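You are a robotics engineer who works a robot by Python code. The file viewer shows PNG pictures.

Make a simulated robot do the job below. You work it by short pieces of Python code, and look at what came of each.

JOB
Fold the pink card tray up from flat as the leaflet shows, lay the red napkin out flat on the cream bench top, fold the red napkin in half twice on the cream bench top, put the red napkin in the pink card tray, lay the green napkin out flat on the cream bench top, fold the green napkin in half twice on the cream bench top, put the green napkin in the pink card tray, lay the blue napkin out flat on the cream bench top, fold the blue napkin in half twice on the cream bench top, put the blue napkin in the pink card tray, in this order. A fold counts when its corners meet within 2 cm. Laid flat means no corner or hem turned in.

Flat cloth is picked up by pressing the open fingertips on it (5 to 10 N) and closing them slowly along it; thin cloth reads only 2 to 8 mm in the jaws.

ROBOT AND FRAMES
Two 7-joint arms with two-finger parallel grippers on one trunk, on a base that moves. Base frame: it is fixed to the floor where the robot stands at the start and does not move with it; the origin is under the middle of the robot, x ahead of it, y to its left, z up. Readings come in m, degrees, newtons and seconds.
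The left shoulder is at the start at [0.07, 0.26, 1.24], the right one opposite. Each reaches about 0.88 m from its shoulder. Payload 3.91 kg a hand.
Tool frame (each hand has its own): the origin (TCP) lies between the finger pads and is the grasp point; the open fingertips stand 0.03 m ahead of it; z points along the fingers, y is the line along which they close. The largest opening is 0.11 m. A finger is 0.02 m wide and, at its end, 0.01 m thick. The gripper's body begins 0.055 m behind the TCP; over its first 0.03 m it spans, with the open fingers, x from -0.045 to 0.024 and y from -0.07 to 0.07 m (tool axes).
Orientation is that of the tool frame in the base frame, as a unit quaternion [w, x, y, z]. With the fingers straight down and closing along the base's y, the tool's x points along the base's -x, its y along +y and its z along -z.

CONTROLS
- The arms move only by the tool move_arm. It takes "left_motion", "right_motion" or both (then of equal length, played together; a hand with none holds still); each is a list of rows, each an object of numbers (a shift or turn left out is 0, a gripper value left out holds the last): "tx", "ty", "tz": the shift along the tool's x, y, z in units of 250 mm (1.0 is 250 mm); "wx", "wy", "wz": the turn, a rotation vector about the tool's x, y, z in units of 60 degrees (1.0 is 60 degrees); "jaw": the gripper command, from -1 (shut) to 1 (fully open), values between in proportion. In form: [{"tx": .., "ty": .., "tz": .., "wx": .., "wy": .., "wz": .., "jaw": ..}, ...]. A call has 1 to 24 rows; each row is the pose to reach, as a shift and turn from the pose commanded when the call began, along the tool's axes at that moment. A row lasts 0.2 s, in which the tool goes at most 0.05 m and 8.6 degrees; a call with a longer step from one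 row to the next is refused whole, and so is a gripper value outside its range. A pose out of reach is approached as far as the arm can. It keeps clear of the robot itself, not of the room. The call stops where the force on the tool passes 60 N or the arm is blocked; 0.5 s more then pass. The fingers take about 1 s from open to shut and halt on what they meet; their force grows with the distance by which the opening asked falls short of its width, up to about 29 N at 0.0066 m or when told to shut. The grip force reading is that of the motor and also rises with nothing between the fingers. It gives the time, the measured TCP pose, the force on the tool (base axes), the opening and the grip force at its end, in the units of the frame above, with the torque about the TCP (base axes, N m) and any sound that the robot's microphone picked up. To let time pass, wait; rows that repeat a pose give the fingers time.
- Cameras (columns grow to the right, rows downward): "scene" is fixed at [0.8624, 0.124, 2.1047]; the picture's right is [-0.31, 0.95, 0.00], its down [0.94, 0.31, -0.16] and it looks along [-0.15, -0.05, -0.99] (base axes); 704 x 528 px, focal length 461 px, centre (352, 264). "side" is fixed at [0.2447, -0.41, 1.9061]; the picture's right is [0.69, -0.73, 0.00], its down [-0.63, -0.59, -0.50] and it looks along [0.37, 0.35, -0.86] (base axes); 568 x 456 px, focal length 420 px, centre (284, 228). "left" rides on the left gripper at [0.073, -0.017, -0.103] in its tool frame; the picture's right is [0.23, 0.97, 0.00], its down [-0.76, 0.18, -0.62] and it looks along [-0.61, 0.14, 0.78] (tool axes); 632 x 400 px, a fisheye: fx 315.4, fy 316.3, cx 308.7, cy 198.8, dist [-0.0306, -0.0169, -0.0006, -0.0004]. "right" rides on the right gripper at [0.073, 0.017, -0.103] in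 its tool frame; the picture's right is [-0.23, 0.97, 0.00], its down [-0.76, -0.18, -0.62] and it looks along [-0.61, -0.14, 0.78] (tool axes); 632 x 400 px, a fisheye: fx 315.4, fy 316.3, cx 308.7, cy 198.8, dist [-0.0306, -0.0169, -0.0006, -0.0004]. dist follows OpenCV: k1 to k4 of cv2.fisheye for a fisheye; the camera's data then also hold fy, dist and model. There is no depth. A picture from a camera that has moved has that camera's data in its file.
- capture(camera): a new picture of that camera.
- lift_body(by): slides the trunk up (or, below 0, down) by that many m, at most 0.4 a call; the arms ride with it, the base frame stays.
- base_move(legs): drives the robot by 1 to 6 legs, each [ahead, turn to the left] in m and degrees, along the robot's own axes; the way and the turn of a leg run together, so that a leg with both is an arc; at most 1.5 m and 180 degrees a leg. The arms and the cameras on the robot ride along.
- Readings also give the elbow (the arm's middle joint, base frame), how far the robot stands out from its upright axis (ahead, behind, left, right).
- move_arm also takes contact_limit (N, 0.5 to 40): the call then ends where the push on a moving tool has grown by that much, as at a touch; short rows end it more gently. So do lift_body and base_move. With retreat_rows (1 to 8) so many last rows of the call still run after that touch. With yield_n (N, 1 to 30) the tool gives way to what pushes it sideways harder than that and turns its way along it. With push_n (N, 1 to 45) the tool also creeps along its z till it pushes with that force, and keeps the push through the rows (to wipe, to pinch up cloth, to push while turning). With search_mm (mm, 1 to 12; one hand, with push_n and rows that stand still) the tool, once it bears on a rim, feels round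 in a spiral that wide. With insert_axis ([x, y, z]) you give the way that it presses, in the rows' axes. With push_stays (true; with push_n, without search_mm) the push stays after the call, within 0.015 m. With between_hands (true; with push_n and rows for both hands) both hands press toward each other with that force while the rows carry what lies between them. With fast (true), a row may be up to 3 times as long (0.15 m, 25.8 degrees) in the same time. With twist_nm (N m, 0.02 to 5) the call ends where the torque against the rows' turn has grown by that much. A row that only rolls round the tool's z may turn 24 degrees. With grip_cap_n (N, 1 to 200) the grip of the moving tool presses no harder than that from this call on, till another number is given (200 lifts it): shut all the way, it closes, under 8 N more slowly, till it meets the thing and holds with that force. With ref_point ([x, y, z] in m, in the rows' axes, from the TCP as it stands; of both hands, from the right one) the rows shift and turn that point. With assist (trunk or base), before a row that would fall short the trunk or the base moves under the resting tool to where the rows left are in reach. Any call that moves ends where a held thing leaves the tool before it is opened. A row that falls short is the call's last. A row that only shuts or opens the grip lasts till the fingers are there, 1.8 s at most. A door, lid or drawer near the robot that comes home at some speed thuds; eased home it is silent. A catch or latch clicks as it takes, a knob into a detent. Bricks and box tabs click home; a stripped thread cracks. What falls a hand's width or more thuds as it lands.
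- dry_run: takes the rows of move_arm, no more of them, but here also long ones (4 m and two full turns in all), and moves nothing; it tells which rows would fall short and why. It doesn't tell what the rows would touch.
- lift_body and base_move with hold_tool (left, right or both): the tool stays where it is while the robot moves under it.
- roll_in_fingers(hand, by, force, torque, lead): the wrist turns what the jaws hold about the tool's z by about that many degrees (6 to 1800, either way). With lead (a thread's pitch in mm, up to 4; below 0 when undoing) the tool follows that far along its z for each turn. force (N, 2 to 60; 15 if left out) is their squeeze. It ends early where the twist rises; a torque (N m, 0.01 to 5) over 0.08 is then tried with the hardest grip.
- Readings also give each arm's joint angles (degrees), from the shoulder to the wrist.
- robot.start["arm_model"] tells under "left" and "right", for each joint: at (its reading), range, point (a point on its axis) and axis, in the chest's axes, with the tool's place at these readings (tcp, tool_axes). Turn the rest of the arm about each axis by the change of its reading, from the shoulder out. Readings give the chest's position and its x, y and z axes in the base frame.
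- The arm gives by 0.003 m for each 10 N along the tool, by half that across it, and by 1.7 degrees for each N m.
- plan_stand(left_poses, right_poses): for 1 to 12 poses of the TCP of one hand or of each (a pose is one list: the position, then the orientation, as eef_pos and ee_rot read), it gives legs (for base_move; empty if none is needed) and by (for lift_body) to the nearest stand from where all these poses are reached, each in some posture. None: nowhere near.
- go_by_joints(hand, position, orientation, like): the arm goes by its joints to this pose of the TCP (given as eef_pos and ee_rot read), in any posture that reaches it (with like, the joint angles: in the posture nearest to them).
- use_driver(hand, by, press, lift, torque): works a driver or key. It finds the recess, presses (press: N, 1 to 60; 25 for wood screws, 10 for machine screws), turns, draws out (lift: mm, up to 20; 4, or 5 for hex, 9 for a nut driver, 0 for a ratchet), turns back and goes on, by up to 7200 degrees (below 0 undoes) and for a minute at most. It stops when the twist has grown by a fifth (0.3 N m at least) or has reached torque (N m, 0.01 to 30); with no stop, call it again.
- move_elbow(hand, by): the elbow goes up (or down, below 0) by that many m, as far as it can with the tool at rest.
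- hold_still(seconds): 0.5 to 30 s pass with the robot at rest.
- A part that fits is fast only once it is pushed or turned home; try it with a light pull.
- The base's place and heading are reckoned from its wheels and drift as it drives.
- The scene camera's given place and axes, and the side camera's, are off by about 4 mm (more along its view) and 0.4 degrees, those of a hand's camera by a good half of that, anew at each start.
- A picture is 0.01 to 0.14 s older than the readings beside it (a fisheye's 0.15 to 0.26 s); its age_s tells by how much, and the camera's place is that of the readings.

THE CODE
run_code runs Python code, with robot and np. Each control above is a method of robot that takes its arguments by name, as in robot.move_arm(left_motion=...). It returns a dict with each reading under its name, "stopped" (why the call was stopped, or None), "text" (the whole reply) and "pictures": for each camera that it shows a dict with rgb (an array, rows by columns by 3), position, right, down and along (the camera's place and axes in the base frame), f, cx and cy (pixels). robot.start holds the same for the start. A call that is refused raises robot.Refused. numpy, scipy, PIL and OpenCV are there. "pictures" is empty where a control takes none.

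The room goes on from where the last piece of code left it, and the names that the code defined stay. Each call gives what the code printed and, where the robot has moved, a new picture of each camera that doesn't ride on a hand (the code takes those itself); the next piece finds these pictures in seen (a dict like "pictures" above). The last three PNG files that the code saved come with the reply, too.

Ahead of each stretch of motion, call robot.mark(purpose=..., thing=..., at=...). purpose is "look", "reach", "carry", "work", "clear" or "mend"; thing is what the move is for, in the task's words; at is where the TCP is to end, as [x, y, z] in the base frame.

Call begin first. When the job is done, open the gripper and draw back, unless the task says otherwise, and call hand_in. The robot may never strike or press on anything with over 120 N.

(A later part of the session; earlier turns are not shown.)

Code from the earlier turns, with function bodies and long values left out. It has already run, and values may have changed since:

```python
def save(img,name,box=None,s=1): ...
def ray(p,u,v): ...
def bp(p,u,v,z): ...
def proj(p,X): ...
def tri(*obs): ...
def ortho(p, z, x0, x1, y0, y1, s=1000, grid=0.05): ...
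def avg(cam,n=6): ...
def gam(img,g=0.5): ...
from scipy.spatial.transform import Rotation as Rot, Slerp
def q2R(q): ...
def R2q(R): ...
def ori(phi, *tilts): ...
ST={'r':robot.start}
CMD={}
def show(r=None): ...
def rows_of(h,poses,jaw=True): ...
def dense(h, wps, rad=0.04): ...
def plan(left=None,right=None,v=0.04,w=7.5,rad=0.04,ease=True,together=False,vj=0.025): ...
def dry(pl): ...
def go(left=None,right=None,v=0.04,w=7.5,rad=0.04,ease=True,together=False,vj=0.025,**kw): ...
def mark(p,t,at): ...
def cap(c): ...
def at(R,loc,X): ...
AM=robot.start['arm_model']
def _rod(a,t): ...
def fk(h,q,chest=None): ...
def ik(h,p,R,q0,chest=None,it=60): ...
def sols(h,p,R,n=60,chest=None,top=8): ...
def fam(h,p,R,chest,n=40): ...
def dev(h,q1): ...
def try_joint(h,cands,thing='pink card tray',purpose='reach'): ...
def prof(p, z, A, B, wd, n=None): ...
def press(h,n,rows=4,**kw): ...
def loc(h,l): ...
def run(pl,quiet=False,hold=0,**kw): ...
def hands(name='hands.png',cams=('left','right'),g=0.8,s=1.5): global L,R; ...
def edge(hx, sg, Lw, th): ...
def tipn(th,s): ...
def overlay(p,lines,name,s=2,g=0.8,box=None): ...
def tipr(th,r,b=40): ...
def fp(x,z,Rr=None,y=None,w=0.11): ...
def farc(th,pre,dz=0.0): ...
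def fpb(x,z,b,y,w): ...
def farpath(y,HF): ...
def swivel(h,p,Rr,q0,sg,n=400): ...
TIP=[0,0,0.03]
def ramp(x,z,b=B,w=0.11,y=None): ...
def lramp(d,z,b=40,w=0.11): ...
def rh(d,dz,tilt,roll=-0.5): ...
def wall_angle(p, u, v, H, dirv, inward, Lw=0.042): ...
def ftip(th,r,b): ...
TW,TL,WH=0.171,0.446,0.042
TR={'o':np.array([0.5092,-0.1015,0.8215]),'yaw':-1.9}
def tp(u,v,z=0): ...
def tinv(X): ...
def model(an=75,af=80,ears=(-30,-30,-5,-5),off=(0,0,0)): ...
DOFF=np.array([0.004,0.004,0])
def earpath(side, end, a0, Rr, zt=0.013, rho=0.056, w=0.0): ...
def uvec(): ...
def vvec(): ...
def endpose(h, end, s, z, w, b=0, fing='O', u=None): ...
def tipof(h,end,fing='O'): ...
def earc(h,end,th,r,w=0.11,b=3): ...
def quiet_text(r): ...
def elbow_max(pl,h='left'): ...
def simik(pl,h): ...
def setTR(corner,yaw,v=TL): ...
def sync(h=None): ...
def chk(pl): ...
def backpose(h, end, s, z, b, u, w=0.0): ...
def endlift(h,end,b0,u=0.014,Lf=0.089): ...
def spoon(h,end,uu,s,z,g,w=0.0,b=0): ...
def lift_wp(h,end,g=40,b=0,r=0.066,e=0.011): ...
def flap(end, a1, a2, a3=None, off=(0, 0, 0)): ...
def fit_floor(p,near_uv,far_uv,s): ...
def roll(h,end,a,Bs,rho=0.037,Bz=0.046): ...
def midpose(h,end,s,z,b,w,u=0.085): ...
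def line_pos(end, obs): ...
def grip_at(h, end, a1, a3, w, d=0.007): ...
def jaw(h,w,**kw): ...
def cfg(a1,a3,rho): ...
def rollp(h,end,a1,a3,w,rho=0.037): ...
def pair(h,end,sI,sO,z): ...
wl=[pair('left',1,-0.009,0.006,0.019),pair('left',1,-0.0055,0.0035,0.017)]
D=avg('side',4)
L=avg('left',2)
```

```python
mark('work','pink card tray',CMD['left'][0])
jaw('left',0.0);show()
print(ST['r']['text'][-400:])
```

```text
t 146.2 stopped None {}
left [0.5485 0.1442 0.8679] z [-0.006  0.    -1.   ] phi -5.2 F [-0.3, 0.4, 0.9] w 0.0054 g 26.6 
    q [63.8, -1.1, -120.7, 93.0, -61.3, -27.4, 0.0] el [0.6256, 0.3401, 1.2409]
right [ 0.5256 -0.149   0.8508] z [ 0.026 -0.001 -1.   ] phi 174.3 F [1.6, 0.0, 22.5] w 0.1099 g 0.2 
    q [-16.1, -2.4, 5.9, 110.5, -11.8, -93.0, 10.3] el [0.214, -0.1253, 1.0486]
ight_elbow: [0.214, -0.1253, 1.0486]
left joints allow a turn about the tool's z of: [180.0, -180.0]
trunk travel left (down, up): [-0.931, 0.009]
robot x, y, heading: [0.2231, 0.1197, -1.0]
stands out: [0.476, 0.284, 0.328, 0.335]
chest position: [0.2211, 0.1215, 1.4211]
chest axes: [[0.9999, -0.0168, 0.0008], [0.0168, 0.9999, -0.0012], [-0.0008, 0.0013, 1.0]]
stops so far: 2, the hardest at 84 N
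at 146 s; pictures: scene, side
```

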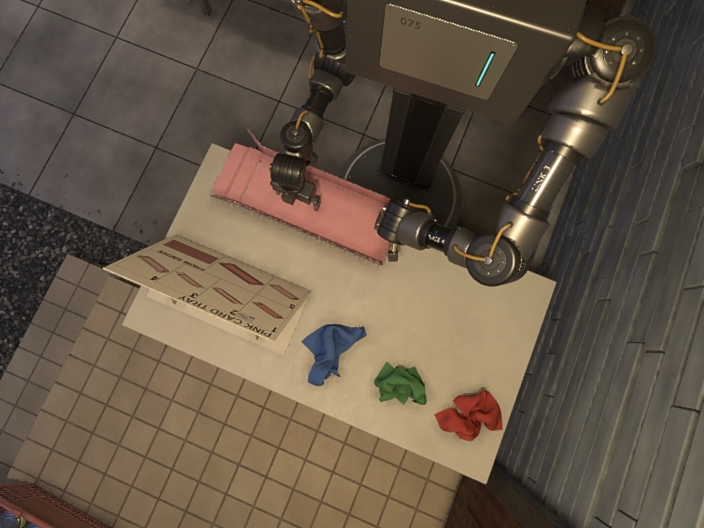

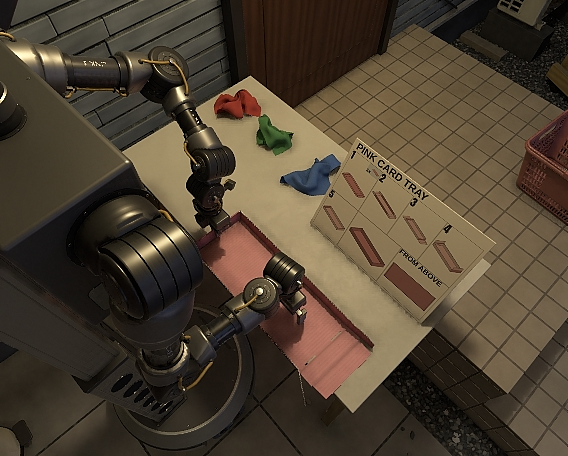

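```python
print(ST['r']['text']);print([k for k in ST['r']])
L=avg('left',6);R=avg('right',6)
save(gam(L['rgb'],0.6),'h.png',(280,0,440,160),7)
save(gam(R['rgb'],0.6),'h2.png',(520,60,632,280),5)
```

```text
time: 146.2
left_eef_pos: [0.5485, 0.1442, 0.8679]
left_ee_rot: [0.0, 0.999, -0.045, -0.003]
left_contact_force: [-0.3, 0.4, 0.9]
left_mean force: [-1.17, 1.82, 2.2]
left_wrist_torque: [0.36, 0.03, 0.03]
left_width: 0.0054
left_finger_force: 26.6
left_joint angles: [63.8, -1.1, -120.7, 93.0, -61.3, -27.4, 0.0]
left_elbow: [0.6256, 0.3401, 1.2409]
right_eef_pos: [0.5256, -0.149, 0.8508]
right_ee_rot: [0.013, 0.05, 0.999, 0.0]
right_contact_force: [1.6, 0.0, 22.5]
right_mean force: [2.78, 0.09, 22.37]
right_still pressing with: 22
right_wrist_torque: [0.0, 0.12, -0.21]
right_width: 0.1099
right_finger_force: 0.2
right_joint angles: [-16.1, -2.4, 5.9, 110.5, -11.8, -93.0, 10.3]
right_elbow: [0.214, -0.1253, 1.0486]
left joints allow a turn about the tool's z of: [180.0, -180.0]
trunk travel left (down, up): [-0.931, 0.009]
robot x, y, heading: [0.2231, 0.1197, -1.0]
stands out: [0.476, 0.284, 0.328, 0.335]
chest position: [0.2211, 0.1215, 1.4211]
chest axes: [[0.9999, -0.0168, 0.0008], [0.0168, 0.9999, -0.0012], [-0.0008, 0.0013, 1.0]]
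stops so far: 2, the hardest at 84 N
['stopped', 'text', 'time', 'left_eef_pos', 'left_ee_rot', 'left_contact_force', 'left_mean force', 'left_wrist_torque', 'left_width', 'left_finger_force', 'left_joint angles', 'left_elbow', 'right_eef_pos', 'right_ee_rot', 'right_contact_force', 'right_mean force', 'right_still pressing with', 'right_wrist_torque', 'right_width', 'right_finger_force', 'right_joint angles', 'right_elbow', "left joints allow a turn about the tool's z of", 'trunk travel left (down, up)', 'robot x, y, heading', 'stands out', 'chest position', 'chest axes', 'stops so far', 'pictures']
at 146 s; pictures: h.png, h2.png
```

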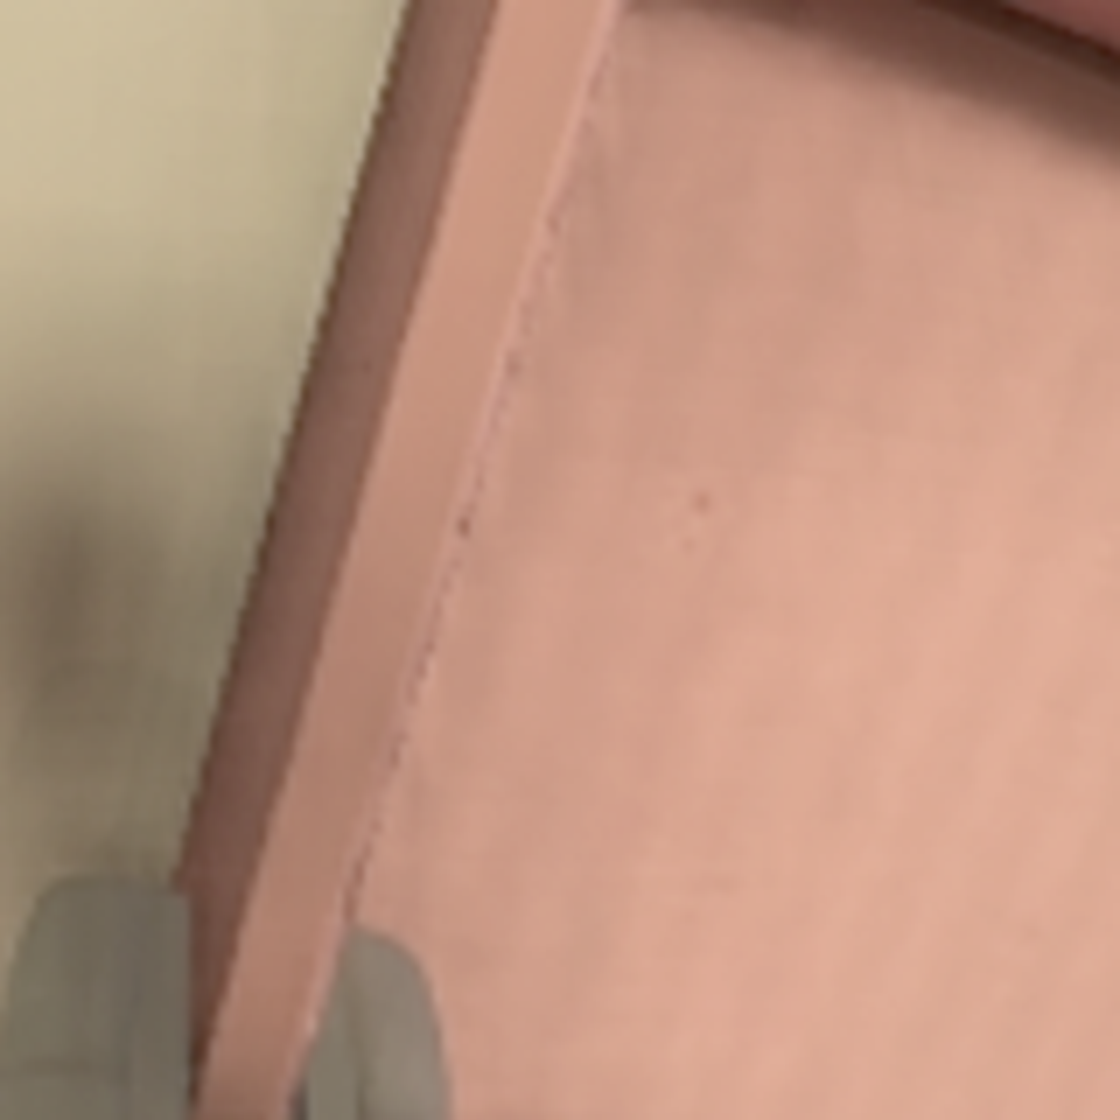

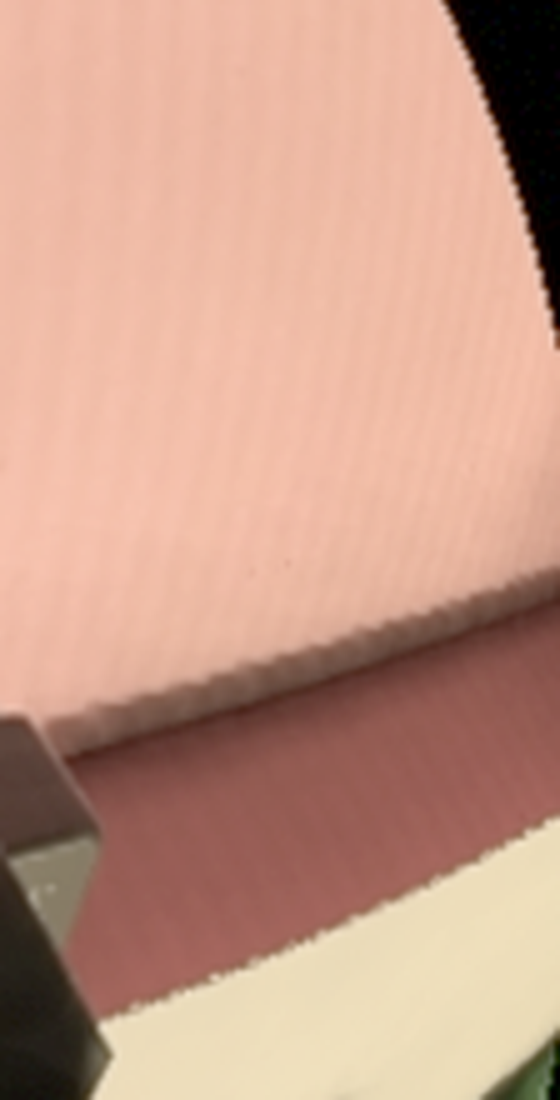

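```python
z0=ST['r']['left_eef_pos'][2]
mark('work','pink card tray',CMD['left'][0]-[0,0,0.003])
r=press('left',22,rows=5);show();print(ST['r']['left_eef_pos'][2]-z0,[k for k in r if k not in ('text',) and not k.startswith(('left_','right_'))],r['left_wrist_torque'])
```

```text
>> stops so far: 2, the hardest at 84 N
t 147.4 stopped None {}
left [0.5484 0.1442 0.8678] z [-0.004  0.004 -1.   ] phi -5.2 F [-1.3, 4.8, 23.9] w 0.005 g 29.5 
    q [63.7, -1.2, -120.6, 92.6, -61.5, -27.2, -0.2] el [0.6306, 0.3377, 1.2408]
right [ 0.5273 -0.1504  0.8515] z [ 0.028 -0.003 -1.   ] phi 174.2 F [5.4, -0.5, 21.3] w 0.1099 g 0.1 
    q [-16.1, -2.4, 5.9, 110.4, -11.8, -92.7, 10.3] el [0.2163, -0.1274, 1.0497]
-9.999999999998899e-05 ['stopped', 'time', "left joints allow a turn about the tool's z of", 'trunk travel left (down, up)', 'robot x, y, heading', 'stands out', 'chest position', 'chest axes', 'stops so far', 'pictures'] [0.32, 0.24, 0.06]
at 147 s; pictures: scene, side
```

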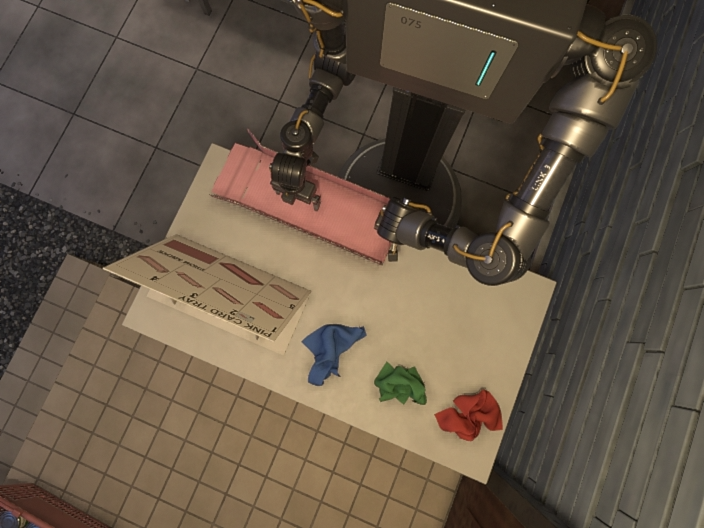

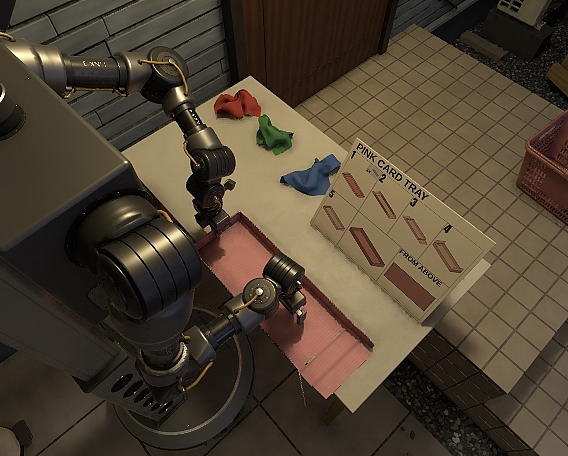

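```python
def snd(r): return [l for l in r['text'].split('\n') if any(k in l.lower() for k in ('click','sound','heard','thud','crack'))]
# take off the push first, together with the lighter grip
r=robot.move_arm(left_motion=[{'tz':-0.006/0.25,'jaw':0.0085/0.055-1}]*3);ST['r']=r;CMD['left'][2]=0.0085;print(snd(r));show()
sync('left');CMD['left'][2]=0.0085
print(tipof('left',1,'I'),tipof('left',1,'O'))
wl=[midpose('left',1,-0.0002,0.012,-2,0.0085),midpose('left',1,0.0005,0.004,-3,0.0085)]
mark('work','pink card tray',wl[-1][0]);r=go(left=wl,v=0.003,w=1,rad=0.003,hold=3);print(snd(r),r['left_mean force'],r['left_wrist_torque'])
print(tipof('left',1,'I'),tipof('left',1,'O'))
L=avg('left',4);save(gam(L['rgb'],0.6),'h.png',(270,0,430,200),5)
```

```text
[]
t 148.1 stopped None {}
left [0.5483 0.1436 0.8668] z [-0.002 -0.002 -1.   ] phi -5.3 F [-0.5, 1.4, 3.2] w 0.0091 g 2.3 
    q [63.6, -1.1, -120.6, 92.9, -61.2, -27.7, -0.2] el [0.628, 0.3398, 1.2376]
right [ 0.5274 -0.1504  0.8514] z [ 0.026 -0.005 -1.   ] phi 174.3 F [3.3, 0.3, 20.8] w 0.1099 g 0.0 
    q [-16.1, -2.4, 5.9, 110.6, -11.8, -93.0, 10.3] el [0.2151, -0.1284, 1.0493]
[ 0.0851 -0.0054  0.0153] [0.0852 0.0037 0.0153]
t 150.2 stopped None {}
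left [0.5475 0.1425 0.8562] z [-0.004  0.048 -0.999] phi -5.0 F [-0.5, 0.1, 2.6] w 0.009 g 1.9 
    q [62.4, -3.4, -121.4, 88.8, -63.0, -26.6, 0.0] el [0.6223, 0.3249, 1.2313]
right [ 0.5274 -0.1505  0.8514] z [ 0.024 -0.003 -1.   ] phi 174.3 F [1.8, 0.6, 23.0] w 0.1099 g 0.0 
    q [-16.1, -2.4, 5.8, 110.5, -11.8, -93.0, 10.3] el [0.2151, -0.1284, 1.0493]
[] [-0.45, 0.38, 2.44] [-0.04, 0.05, 0.02]
[ 0.0843 -0.005   0.0045] [0.0843 0.004  0.0049]
at 150 s; pictures: scene, side, h.png
```

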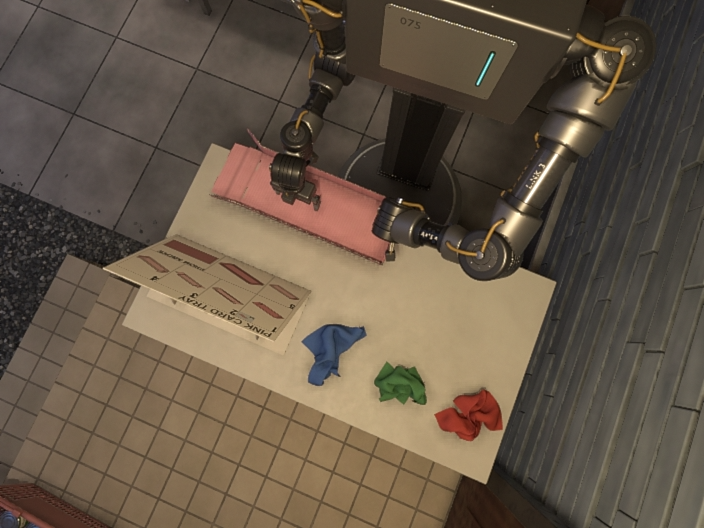

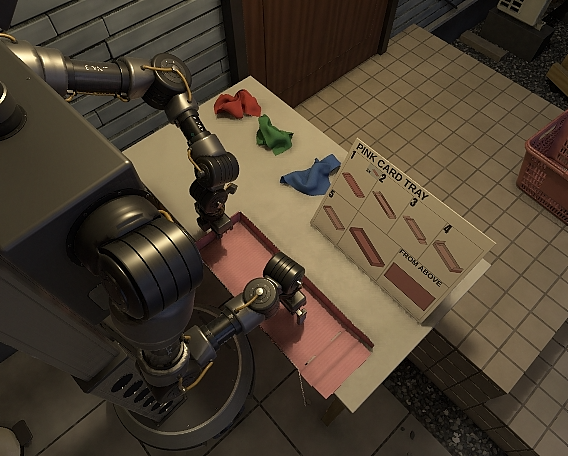

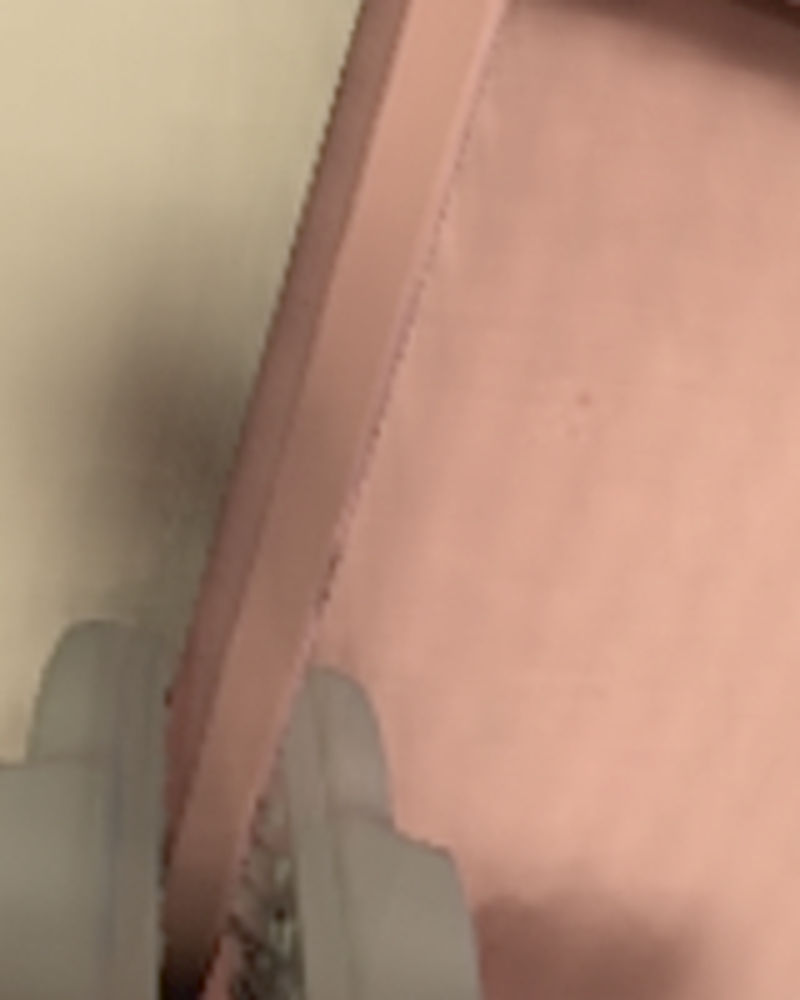

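```python
mark('work','pink card tray',CMD['left'][0])
r=jaw('left',0.0,grip_cap_n=12);print(snd(r));show();print(r['left_wrist_torque'],tipof('left',1,'I'),tipof('left',1,'O'))
if not snd(r):
    r=press('left',22,rows=5);print(snd(r));show();print(r['left_wrist_torque'],tipof('left',1,'I'),tipof('left',1,'O'))
L=avg('left',4);save(gam(L['rgb'],0.6),'h.png',(270,0,430,200),5)
```

```text
[]
t 150.9 stopped None {}
left [0.5484 0.1434 0.8545] z [ 0.008  0.042 -0.999] phi -5.0 F [0.1, 2.3, 1.9] w 0.0061 g 13.5 
    q [62.3, -3.1, -121.5, 89.4, -62.6, -27.5, 0.1] el [0.6235, 0.3251, 1.2306]
right [ 0.5274 -0.1505  0.8514] z [ 0.024 -0.003 -1.   ] phi 174.3 F [2.8, -0.6, 22.1] w 0.1099 g 0.0 
    q [-16.1, -2.5, 6.0, 110.5, -11.8, -93.0, 10.2] el [0.2146, -0.1256, 1.0487]
[-0.4, -0.11, 0.02] [ 0.0855 -0.0027  0.0029] [0.0854 0.0034 0.0032]
  >> stops so far: 2, the hardest at 84 N
[]
t 152.2 stopped None {}
left [0.5486 0.1438 0.8513] z [ 0.008  0.036 -0.999] phi -5.0 F [-0.7, 5.2, 20.5] w 0.0061 g 14.5 
    q [62.0, -3.0, -121.7, 88.6, -61.8, -27.4, -0.9] el [0.6217, 0.3305, 1.2299]
right [ 0.5273 -0.1505  0.8515] z [ 0.028 -0.003 -1.   ] phi 174.2 F [4.8, -0.7, 21.9] w 0.1099 g 0.1 
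    q [-16.1, -2.4, 5.9, 110.4, -11.8, -92.7, 10.2] el [0.213, -0.1251, 1.0496]
[-0.46, 0.06, 0.02] [ 0.0856 -0.0025 -0.0003] [ 0.0856  0.0036 -0.0001]
at 152 s; pictures: scene, side, h.png
```

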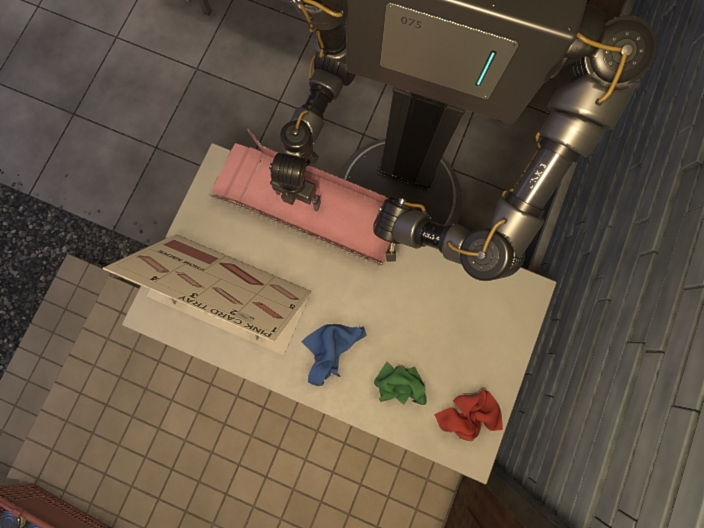

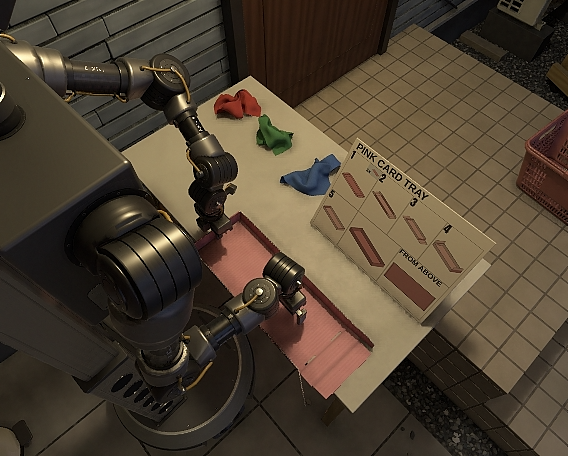

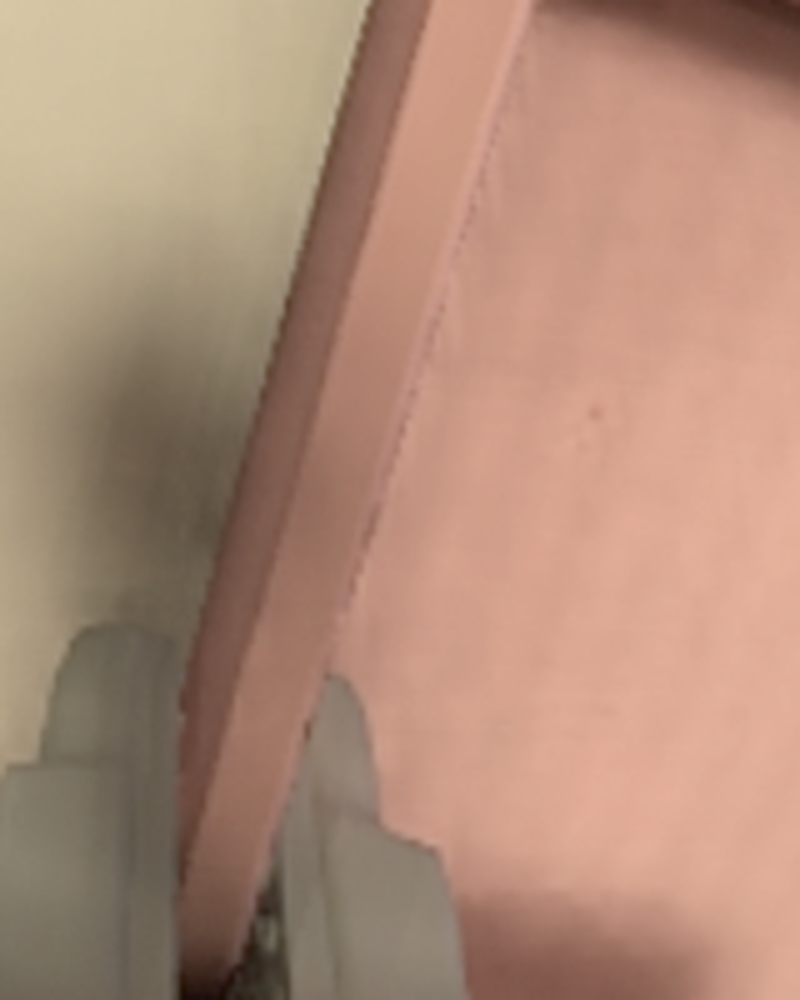

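```python
show()
hands('h.png')
S=avg('scene',4); D=avg('side',4)
save(S['rgb'],'s.png',None,1.5)
```

```text
t 152.2 stopped None {}
left [0.5486 0.1438 0.8513] z [ 0.008  0.036 -0.999] phi -5.0 F [-0.7, 5.2, 20.5] w 0.0061 g 14.5 
    q [62.0, -3.0, -121.7, 88.6, -61.8, -27.4, -0.9] el [0.6217, 0.3305, 1.2299]
right [ 0.5273 -0.1505  0.8515] z [ 0.028 -0.003 -1.   ] phi 174.2 F [4.8, -0.7, 21.9] w 0.1099 g 0.1 
    q [-16.1, -2.4, 5.9, 110.4, -11.8, -92.7, 10.2] el [0.213, -0.1251, 1.0496]
at 152 s; pictures: h.png, s.png
```

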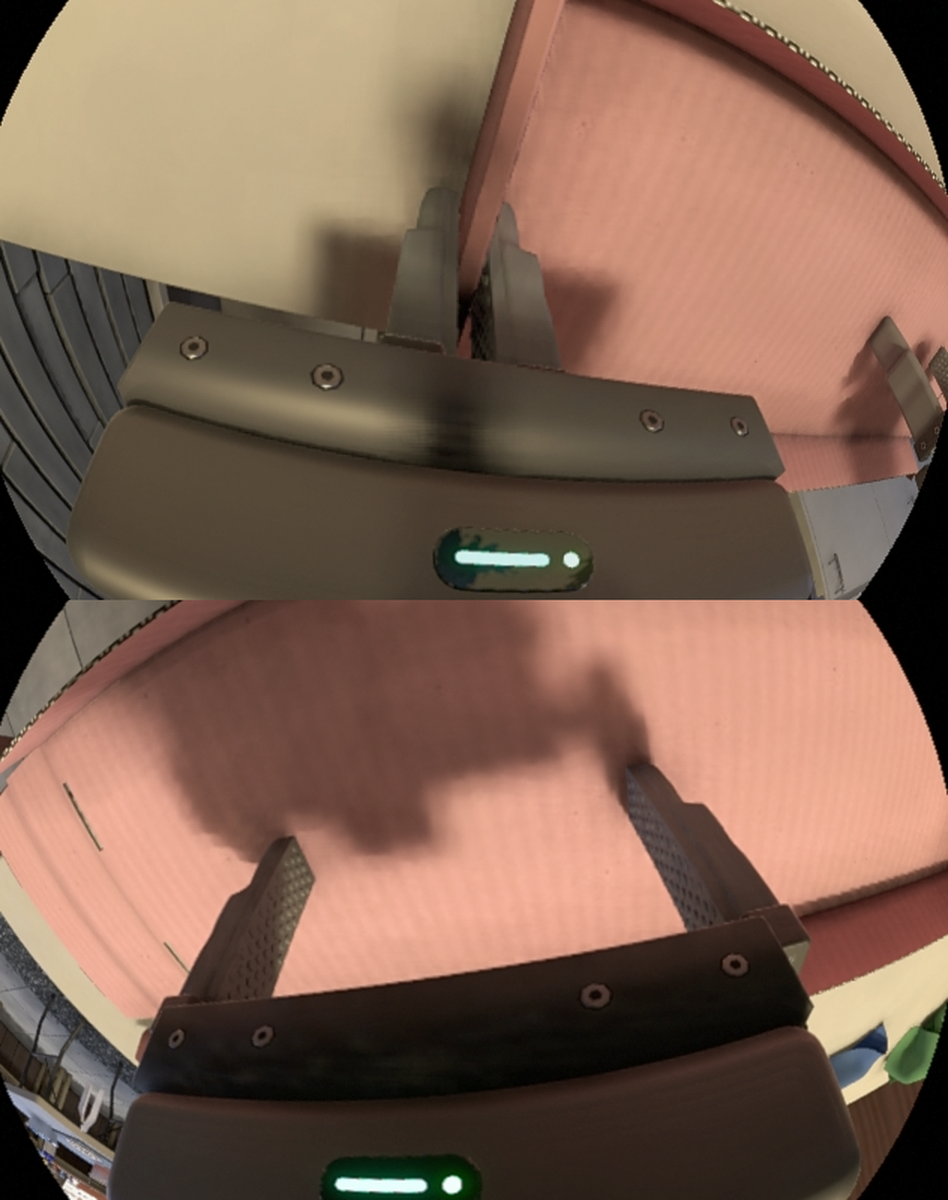

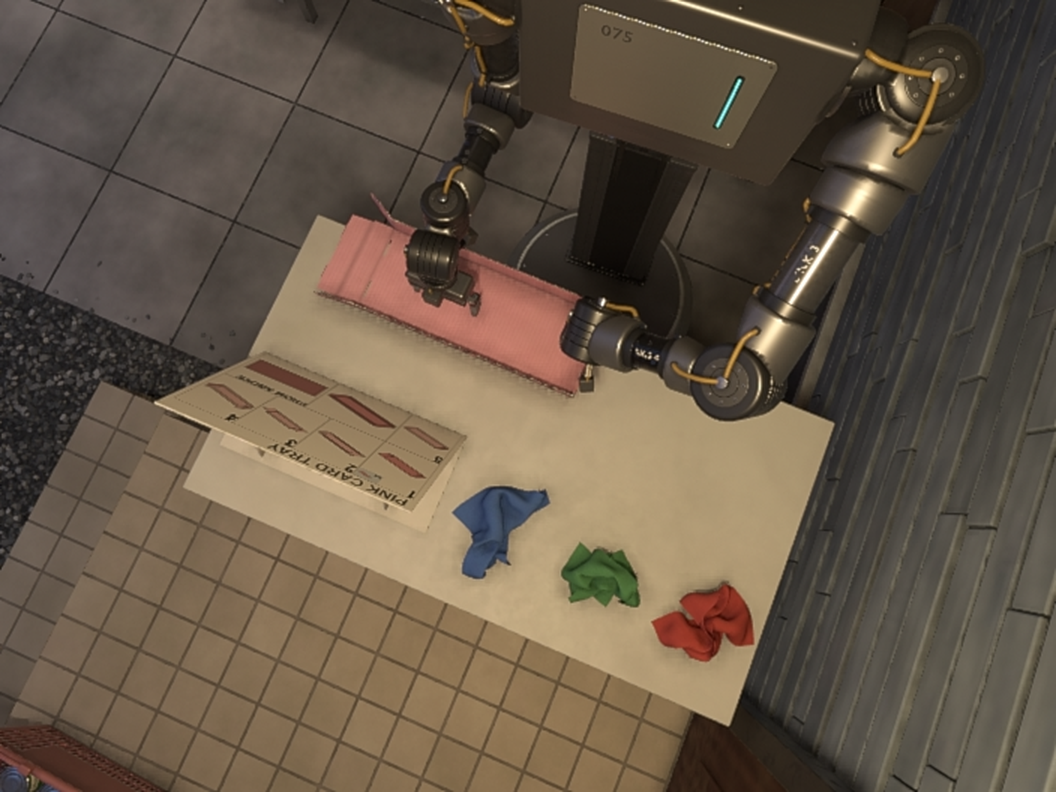

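```python
L=avg('left',8)
save(gam(L['rgb'],0.8),'a.png',(270,0,430,200),6)
R=avg('right',8)
save(gam(R['rgb'],0.8),'b.png',(0,60,180,290),5)
save(gam(D['rgb'],0.8),'c.png',None,2)
print(tipof('left',1,'O'),tipof('left',1,'I'))
print(ST['r']['text'])
```

```text
[ 0.0856  0.0036 -0.0001] [ 0.0856 -0.0025 -0.0003]
time: 152.2
left_eef_pos: [0.5486, 0.1438, 0.8513]
left_ee_rot: [-0.018, 0.999, -0.044, 0.003]
left_contact_force: [-0.7, 5.2, 20.5]
left_mean force: [-0.09, 5.0, 15.47]
left_wrist_torque: [-0.46, 0.06, 0.02]
left_width: 0.0061
left_finger_force: 14.5
left_joint angles: [62.0, -3.0, -121.7, 88.6, -61.8, -27.4, -0.9]
left_elbow: [0.6217, 0.3305, 1.2299]
right_eef_pos: [0.5273, -0.1505, 0.8515]
right_ee_rot: [0.014, 0.051, 0.999, -0.001]
right_contact_force: [4.8, -0.7, 21.9]
right_mean force: [3.68, -1.12, 21.87]
right_still pressing with: 22
right_wrist_torque: [0.0, 0.05, -0.2]
right_width: 0.1099
right_finger_force: 0.1
right_joint angles: [-16.1, -2.4, 5.9, 110.4, -11.8, -92.7, 10.2]
right_elbow: [0.213, -0.1251, 1.0496]
left joints allow a turn about the tool's z of: [180.0, -190.0]
trunk travel left (down, up): [-0.931, 0.009]
robot x, y, heading: [0.2231, 0.1197, -1.0]
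stands out: [0.467, 0.284, 0.327, 0.335]
chest position: [0.2208, 0.1238, 1.4196]
chest axes: [[0.9999, -0.0168, 0.0018], [0.0168, 0.9999, -0.0017], [-0.0018, 0.0017, 1.0]]
stops so far: 2, the hardest at 84 N
at 152 s; pictures: a.png, b.png, c.png
```

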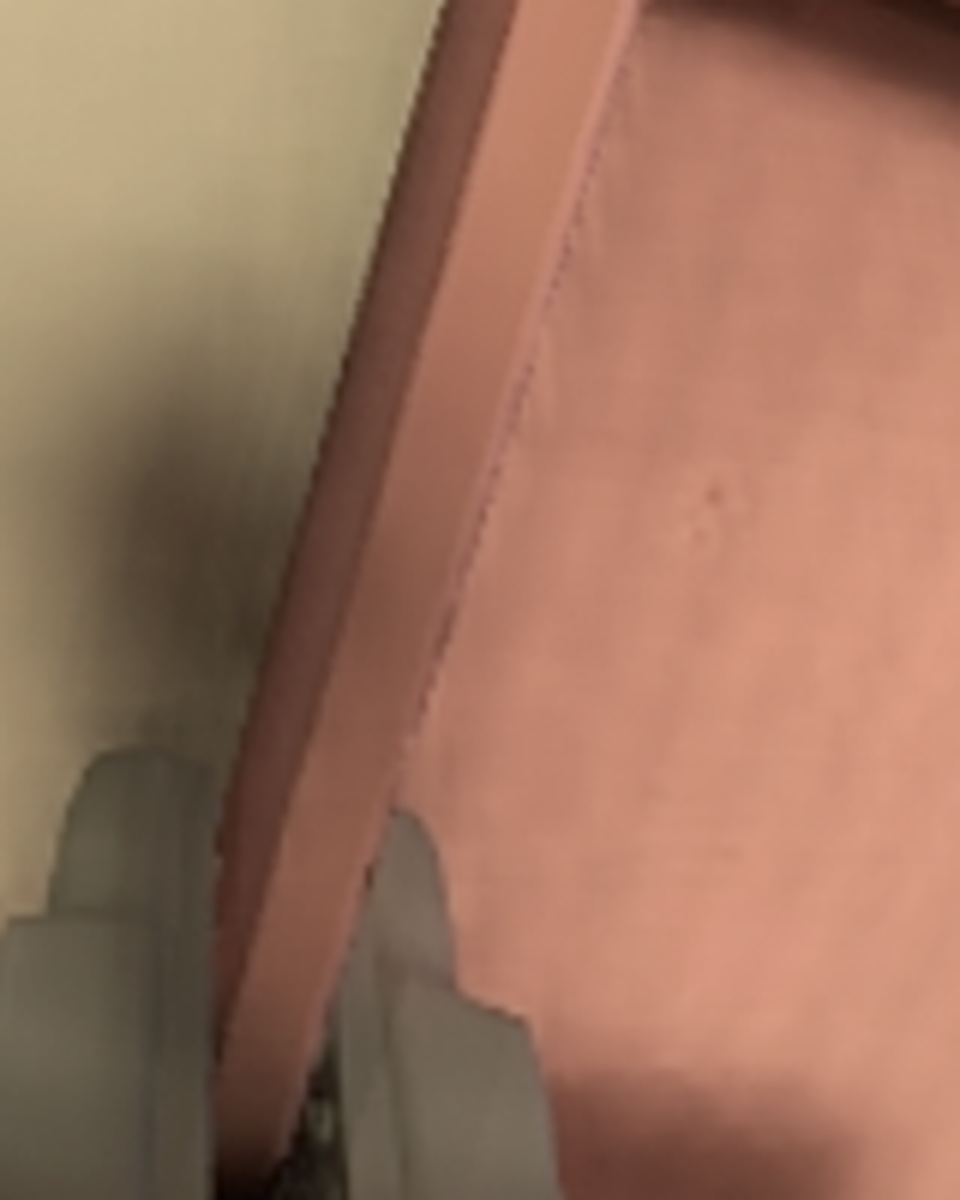

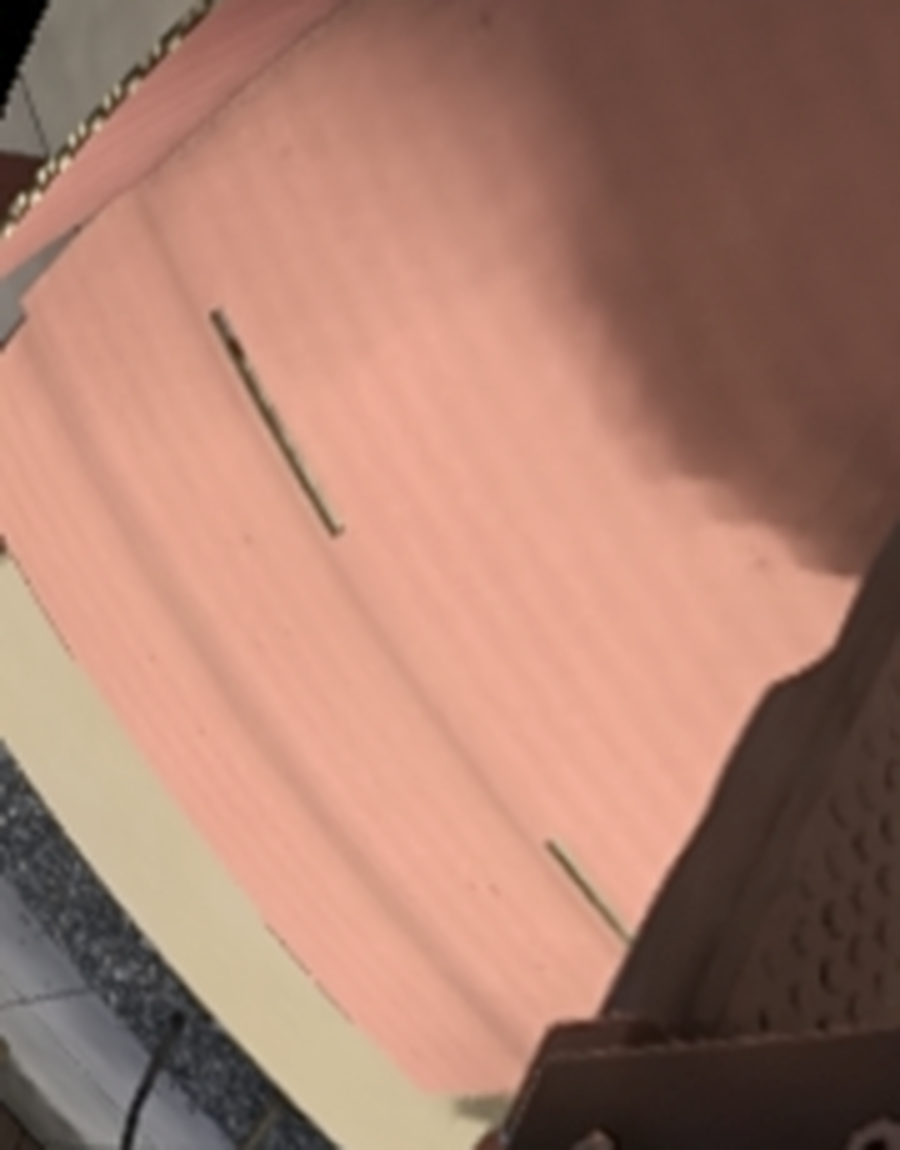

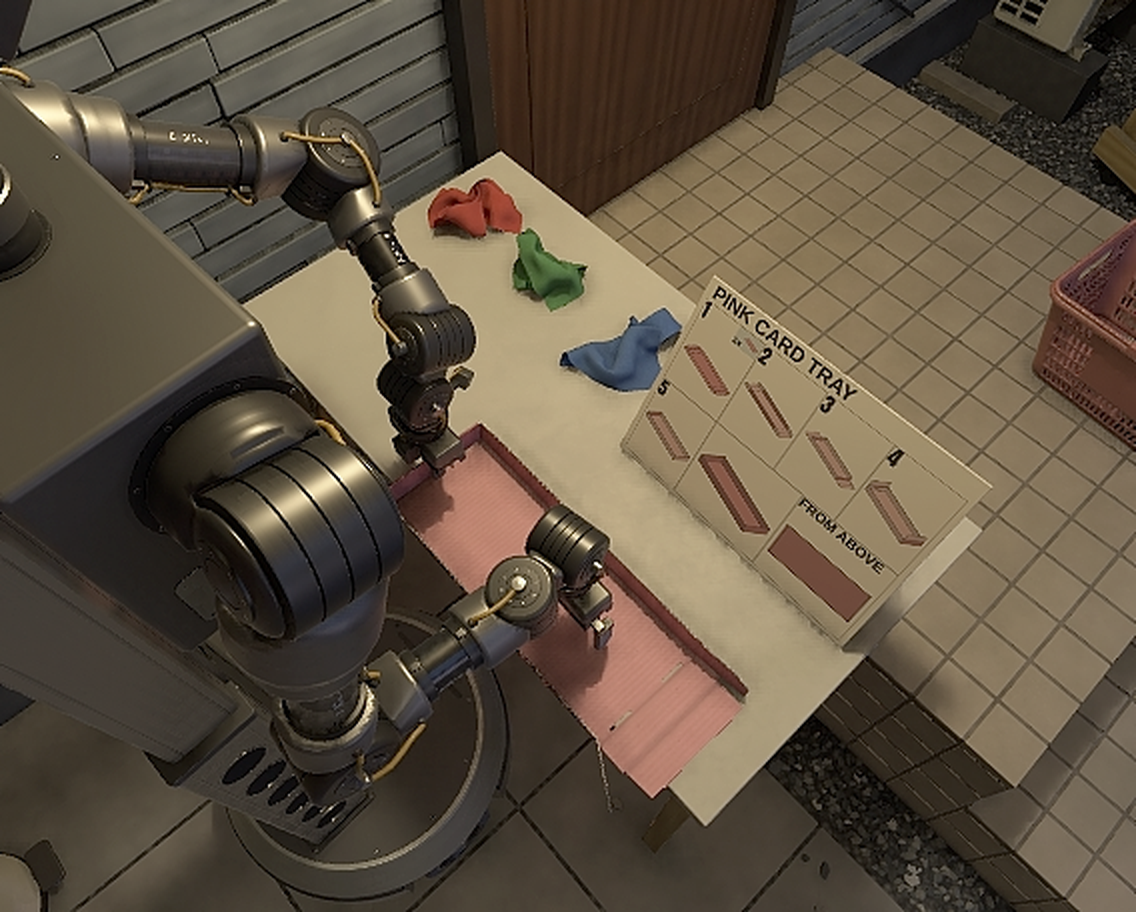

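```python
from scipy.spatial import cKDTree
def boxpts(x0,x1,y0,y1,z0,z1,d=0.008):
    g=[np.linspace(a,b,max(2,int((b-a)/d)+1)) for a,b in ((x0,x1),(y0,y1),(z0,z1))]
    return np.stack(np.meshgrid(*g),-1).reshape(-1,3)
def handpts(h,w):
    cy=-0.017 if h=='left' else 0.017
    P=[boxpts(-.01,.01,w/2,w/2+0.01,-0.01,0.03),boxpts(-.01,.01,-w/2-0.01,-w/2,-0.01,0.03),
       boxpts(-.014,.014,w/2,w/2+0.022,-0.055,-0.01),boxpts(-.014,.014,-w/2-0.022,-w/2,-0.055,-0.01),
       boxpts(-.045,.024,-.07,.07,-0.085,-0.055),boxpts(-.045,.045,-.05,.05,-0.24,-0.085,0.012),boxpts(.05,.095,cy-.02,cy+.02,-0.135,-0.092)]
    return np.vstack(P)
def world(h,p,Rr,w): return Rr.apply(handpts(h,w))+p
Lt=cKDTree(world('left',*CMD['left'][:2],0.006))
q0=np.array(ST['r']['right_joint angles']); print(np.array(AM['right']['range']))
res=[]
for phi in (130,150,174,200,220,240):
  for az in (-90,-110,-130,-150,-170):
    for b in (30,40,50,60):
      a=np.radians(az+TR['yaw']);d=np.array([np.cos(a),np.sin(a),0]); ax=np.cross([0,0,1],d)
      Rr=ori(phi,(ax,b))
      for u in (0.02,0.04):
        p=at(Rr,TIP,tp(u,TL-0.002,0.05))
        cl=Lt.query(world('right',p,Rr,0))[0].min()
        if cl<0.008: continue
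        sl=Slerp([0,1],Rot.concatenate([CMD['right'][1],Rr]));q=q0.copy();okk=True
        for t in np.linspace(0.1,1,8):
            q,ok=ik('right',CMD['right'][0]*(1-t)+p*t+[0,0,0.05*np.sin(np.pi*t)],sl(t),q); okk&=ok
        if okk: res.append((cl,phi,az,b,u,q.round(0),fk('right',q)[2][3].round(2)))
res.sort(key=lambda x:-x[0])
for r_ in res[:45]: print(r_)
```

```text
[[ -66.  170.]
 [ -23.  147.]
 [-147.  147.]
 [   2.  144.]
 [ -84.   84.]
 [-115.  115.]
 [-172.  172.]]
(np.float64(0.029247319035412337), 174, -170, 50, 0.02, array([  33.,   -3., -119.,   98.,  -45., -111.,  170.]), array([ 0.48, -0.09,  1.1 ]))
(np.float64(0.028057527510877214), 174, -150, 60, 0.02, array([-32.,   2., -47., 101.,  25., -10.,  15.]), array([ 0.1 , -0.13,  1.09]))
(np.float64(0.028034899621077657), 200, -150, 60, 0.02, array([ -1.,  13., -99.,  96.,  70., -25.,  11.]), array([ 0.27, -0.19,  1.04]))
(np.float64(0.02766127250214357), 174, -170, 40, 0.02, array([  30.,    2., -107.,  103.,  -46., -105.,  159.]), array([ 0.47, -0.12,  1.09]))
(np.float64(0.02646945593589136), 200, -150, 50, 0.02, array([  49.,  -10., -142.,  106.,  -38., -100.,  167.]), array([ 0.55, -0.06,  1.16]))
(np.float64(0.02643462061093345), 220, -150, 60, 0.02, array([  45.,  -13., -147.,   99.,  -46., -109.,  159.]), array([ 0.53, -0.04,  1.15]))
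(np.float64(0.026427590716186777), 200, -170, 50, 0.02, array([  31.,   -3., -115.,   97.,  -54., -112.,  148.]), array([ 0.47, -0.09,  1.09]))
(np.float64(0.02620115392438811), 240, -150, 60, 0.02, array([  41.,  -10., -140.,   98.,  -62., -112.,  147.]), array([ 0.51, -0.06,  1.13]))
(np.float64(0.026087027908589744), 130, -170, 60, 0.02, array([-15.,  -1., -82.,  86.,  76., -15.,  57.]), array([ 0.2 , -0.1 ,  1.05]))
(np.float64(0.026044552603548442), 150, -170, 50, 0.02, array([  43.,   -9., -139.,  101.,   -2., -109.,  172.]), array([ 0.52, -0.06,  1.13]))
(np.float64(0.026044552603548442), 240, -170, 50, 0.02, array([  28.,   -2., -111.,   96.,  -62., -114.,  112.]), array([ 0.45, -0.1 ,  1.08]))
(np.float64(0.025706922821999646), 174, -150, 40, 0.02, array([  49.,   -3., -133.,  110.,  -27.,  -91.,  172.]), array([ 0.56, -0.1 ,  1.16]))
(np.float64(0.025394210231986878), 220, -170, 50, 0.02, array([  29.,   -3., -113.,   97.,  -58., -113.,  130.]), array([ 0.46, -0.1 ,  1.09]))
(np.float64(0.02525662259745073), 150, -150, 50, 0.02, array([-31.,   1., -49., 106.,  32., -25.,  34.]), array([ 0.11, -0.12,  1.08]))
(np.float64(0.022587879867663536), 174, -170, 30, 0.02, array([  24.,    6.,  -93.,  106.,  -43., -100.,  141.]), array([ 0.44, -0.15,  1.07]))
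(np.float64(0.021402854769175722), 150, -170, 40, 0.02, array([  36.,    1., -117.,  104.,  -25., -103.,  172.]), array([ 0.5 , -0.12,  1.11]))
(np.float64(0.0193322074633587), 174, -170, 60, 0.04, array([  39.,   -9., -134.,   93.,  -31., -114.,  171.]), array([ 0.5 , -0.06,  1.12]))
(np.float64(0.018840681584002237), 240, -150, 50, 0.02, array([  41.,   -6., -128.,  103.,  -69., -104.,  143.]), array([ 0.52, -0.08,  1.13]))
(np.float64(0.018191525179209966), 200, -170, 40, 0.02, array([  28.,    2., -104.,  102.,  -53., -106.,  136.]), array([ 0.46, -0.12,  1.08]))
(np.float64(0.018090207989817256), 220, -130, 60, 0.02, array([-39., -20.,   2., 104., -42., -24., -28.]), array([ 0.09, -0.01,  1.12]))
(np.float64(0.01718091443168333), 240, -130, 60, 0.02, array([-22.,  16., -52., 106.,  11., -18., -22.]), array([ 0.16, -0.22,  1.07]))
(np.float64(0.01714580176849788), 174, -150, 60, 0.04, array([-31.,   1., -44., 101.,  22., -11.,  15.]), array([ 0.11, -0.12,  1.08]))
(np.float64(0.016278742906168778), 220, -150, 50, 0.02, array([  44.,   -7., -133.,  104.,  -59., -102.,  158.]), array([ 0.53, -0.07,  1.14]))
(np.float64(0.016254608750067057), 174, -170, 50, 0.04, array([  37.,   -3., -121.,   98.,  -41., -108.,  167.]), array([ 0.5 , -0.09,  1.11]))
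(np.float64(0.015846146277689474), 130, -170, 60, 0.04, array([-13.,  -0., -80.,  87.,  74., -16.,  56.]), array([ 0.21, -0.1 ,  1.05]))
(np.float64(0.015413794817735098), 174, -150, 30, 0.02, array([  36.,    9., -107.,  111.,  -34.,  -87.,  150.]), array([ 0.5 , -0.17,  1.11]))
(np.float64(0.015221113087781176), 240, -150, 60, 0.04, array([  45.,  -11., -143.,   98.,  -58., -109.,  147.]), array([ 0.53, -0.05,  1.14]))
(np.float64(0.015158260159855368), 200, -150, 40, 0.02, array([  45.,   -2., -124.,  108.,  -51.,  -92.,  161.]), array([ 0.54, -0.11,  1.14]))
(np.float64(0.014210359591114732), 200, -150, 60, 0.04, array([   4.,   13., -102.,   96.,   72.,  -29.,   14.]), array([ 0.3 , -0.19,  1.05]))
(np.float64(0.013988770862082679), 150, -150, 40, 0.02, array([  54.,   -7., -147.,  110.,   13.,  -91.,  172.]), array([ 0.57, -0.08,  1.18]))
(np.float64(0.013865146220364393), 200, -170, 50, 0.04, array([  34.,   -3., -116.,   97.,  -51., -109.,  146.]), array([ 0.49, -0.1 ,  1.1 ]))
(np.float64(0.01367549441176169), 174, -130, 40, 0.02, array([-34.,  -8., -28., 113.,   1., -49.,  17.]), array([ 0.1 , -0.07,  1.1 ]))
(np.float64(0.013657825434590966), 220, -150, 60, 0.04, array([  48.,  -13., -147.,   99.,  -47., -107.,  162.]), array([ 0.54, -0.04,  1.16]))
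(np.float64(0.013645141994793022), 174, -150, 50, 0.04, array([   8.,   12., -104.,  101.,   75.,  -44.,   35.]), array([ 0.33, -0.19,  1.05]))
(np.float64(0.013457285650155132), 150, -170, 50, 0.04, array([  45.,   -8., -138.,  100.,   -4., -106.,  172.]), array([ 0.53, -0.07,  1.14]))
(np.float64(0.012361221183261092), 130, -170, 40, 0.02, array([  44.,   -4., -135.,  105.,   14., -103.,  172.]), array([ 0.53, -0.09,  1.13]))
(np.float64(0.012307705714655311), 174, -170, 40, 0.04, array([  33.,    2., -108.,  103.,  -42., -102.,  156.]), array([ 0.49, -0.13,  1.1 ]))
(np.float64(0.011666483996860176), 220, -130, 50, 0.02, array([-31.,   3., -34., 110.,  -2., -34., -14.]), array([ 0.11, -0.14,  1.08]))
(np.float64(0.011208365568852015), 150, -150, 50, 0.04, array([-28.,   1., -49., 106.,  32., -27.,  35.]), array([ 0.13, -0.12,  1.08]))
(np.float64(0.011162501021002328), 240, -170, 50, 0.04, array([  31.,   -2., -111.,   96.,  -61., -111.,  111.]), array([ 0.47, -0.1 ,  1.09]))
(np.float64(0.011145828427363428), 220, -170, 50, 0.04, array([  32.,   -2., -113.,   97.,  -56., -110.,  129.]), array([ 0.48, -0.1 ,  1.1 ]))
(np.float64(0.010912989580876364), 240, -170, 40, 0.02, array([  26.,    1., -100.,  101.,  -61., -107.,  100.]), array([ 0.45, -0.12,  1.08]))
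(np.float64(0.010288324368249394), 220, -170, 40, 0.02, array([  27.,    2., -102.,  102.,  -58., -106.,  118.]), array([ 0.45, -0.12,  1.08]))
(np.float64(0.009638003761722946), 174, -150, 40, 0.04, array([  53.,   -2., -136.,  110.,  -15.,  -88.,  164.]), array([ 0.57, -0.11,  1.18]))
(np.float64(0.00892247936238162), 200, -150, 50, 0.04, array([  54.,  -12., -147.,  106.,  -25.,  -97.,  162.]), array([ 0.57, -0.05,  1.18]))
at 152 s; pictures: none, as the robot has not moved
```

```python
def toppose(phi,az,b,u,z,s=-0.002,edge='x'):
    a=np.radians(az+TR['yaw']);d=np.array([np.cos(a),np.sin(a),0]); Rr=ori(phi,(np.cross([0,0,1],d),b))
    c=[np.array(x) for x in ([.009,0,.03],[-.009,0,.03],[0,.008,.03],[0,-.008,.03])]
    lo=min(c,key=lambda x:Rr.apply(x)[2])
    return (at(Rr,lo,tp(u,TL+s,z)),Rr,0.0)
res=[]
for az in (-120,-130,-140,-150,-160):
  for dphi in (0,-90):
    for b in (35,40,45,50,55,60):
      phi=az+360+TR['yaw']+dphi
      for u in (0.015,0.025):
        p,Rr,_=toppose(phi,az,b,u,0.046)
        cl=Lt.query(world('right',p,Rr,0))[0].min()
        if cl<0.012: continue
        sl=Slerp([0,1],Rot.concatenate([CMD['right'][1],Rr]));q=q0.copy();okk=True
        for t in np.linspace(0.1,1,12):
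            q,ok=ik('right',CMD['right'][0]*(1-t)+p*t+[0,0,0.05*np.sin(np.pi*t)],sl(t),q); okk&=ok
        if okk and q[2]>-70: res.append((round(cl,3),round(phi),az,b,u,q.round(0),fk('right',q)[2][3].round(2)))
res.sort(key=lambda x:-x[0])
for r_ in res[:45]: print(r_)
```

```text
(np.float64(0.025), 105, -160, 50, 0.015, array([-46., -23., -24., 104.,  12., -14.,  53.]), array([0.06, 0.03, 1.16]))
(np.float64(0.019), 225, -130, 60, 0.015, array([-38., -10., -12., 106., -28., -21., -27.]), array([ 0.08, -0.07,  1.11]))
(np.float64(0.016), 105, -160, 50, 0.025, array([-45., -23., -24., 104.,  12., -15.,  54.]), array([0.07, 0.03, 1.16]))
(np.float64(0.015), 225, -130, 55, 0.015, array([-34.,   1., -29., 109.,  -8., -27., -20.]), array([ 0.1 , -0.13,  1.09]))
(np.float64(0.014), 225, -130, 60, 0.025, array([-37., -11., -11., 105., -29., -22., -26.]), array([ 0.09, -0.06,  1.11]))
at 152 s; pictures: none, as the robot has not moved
```

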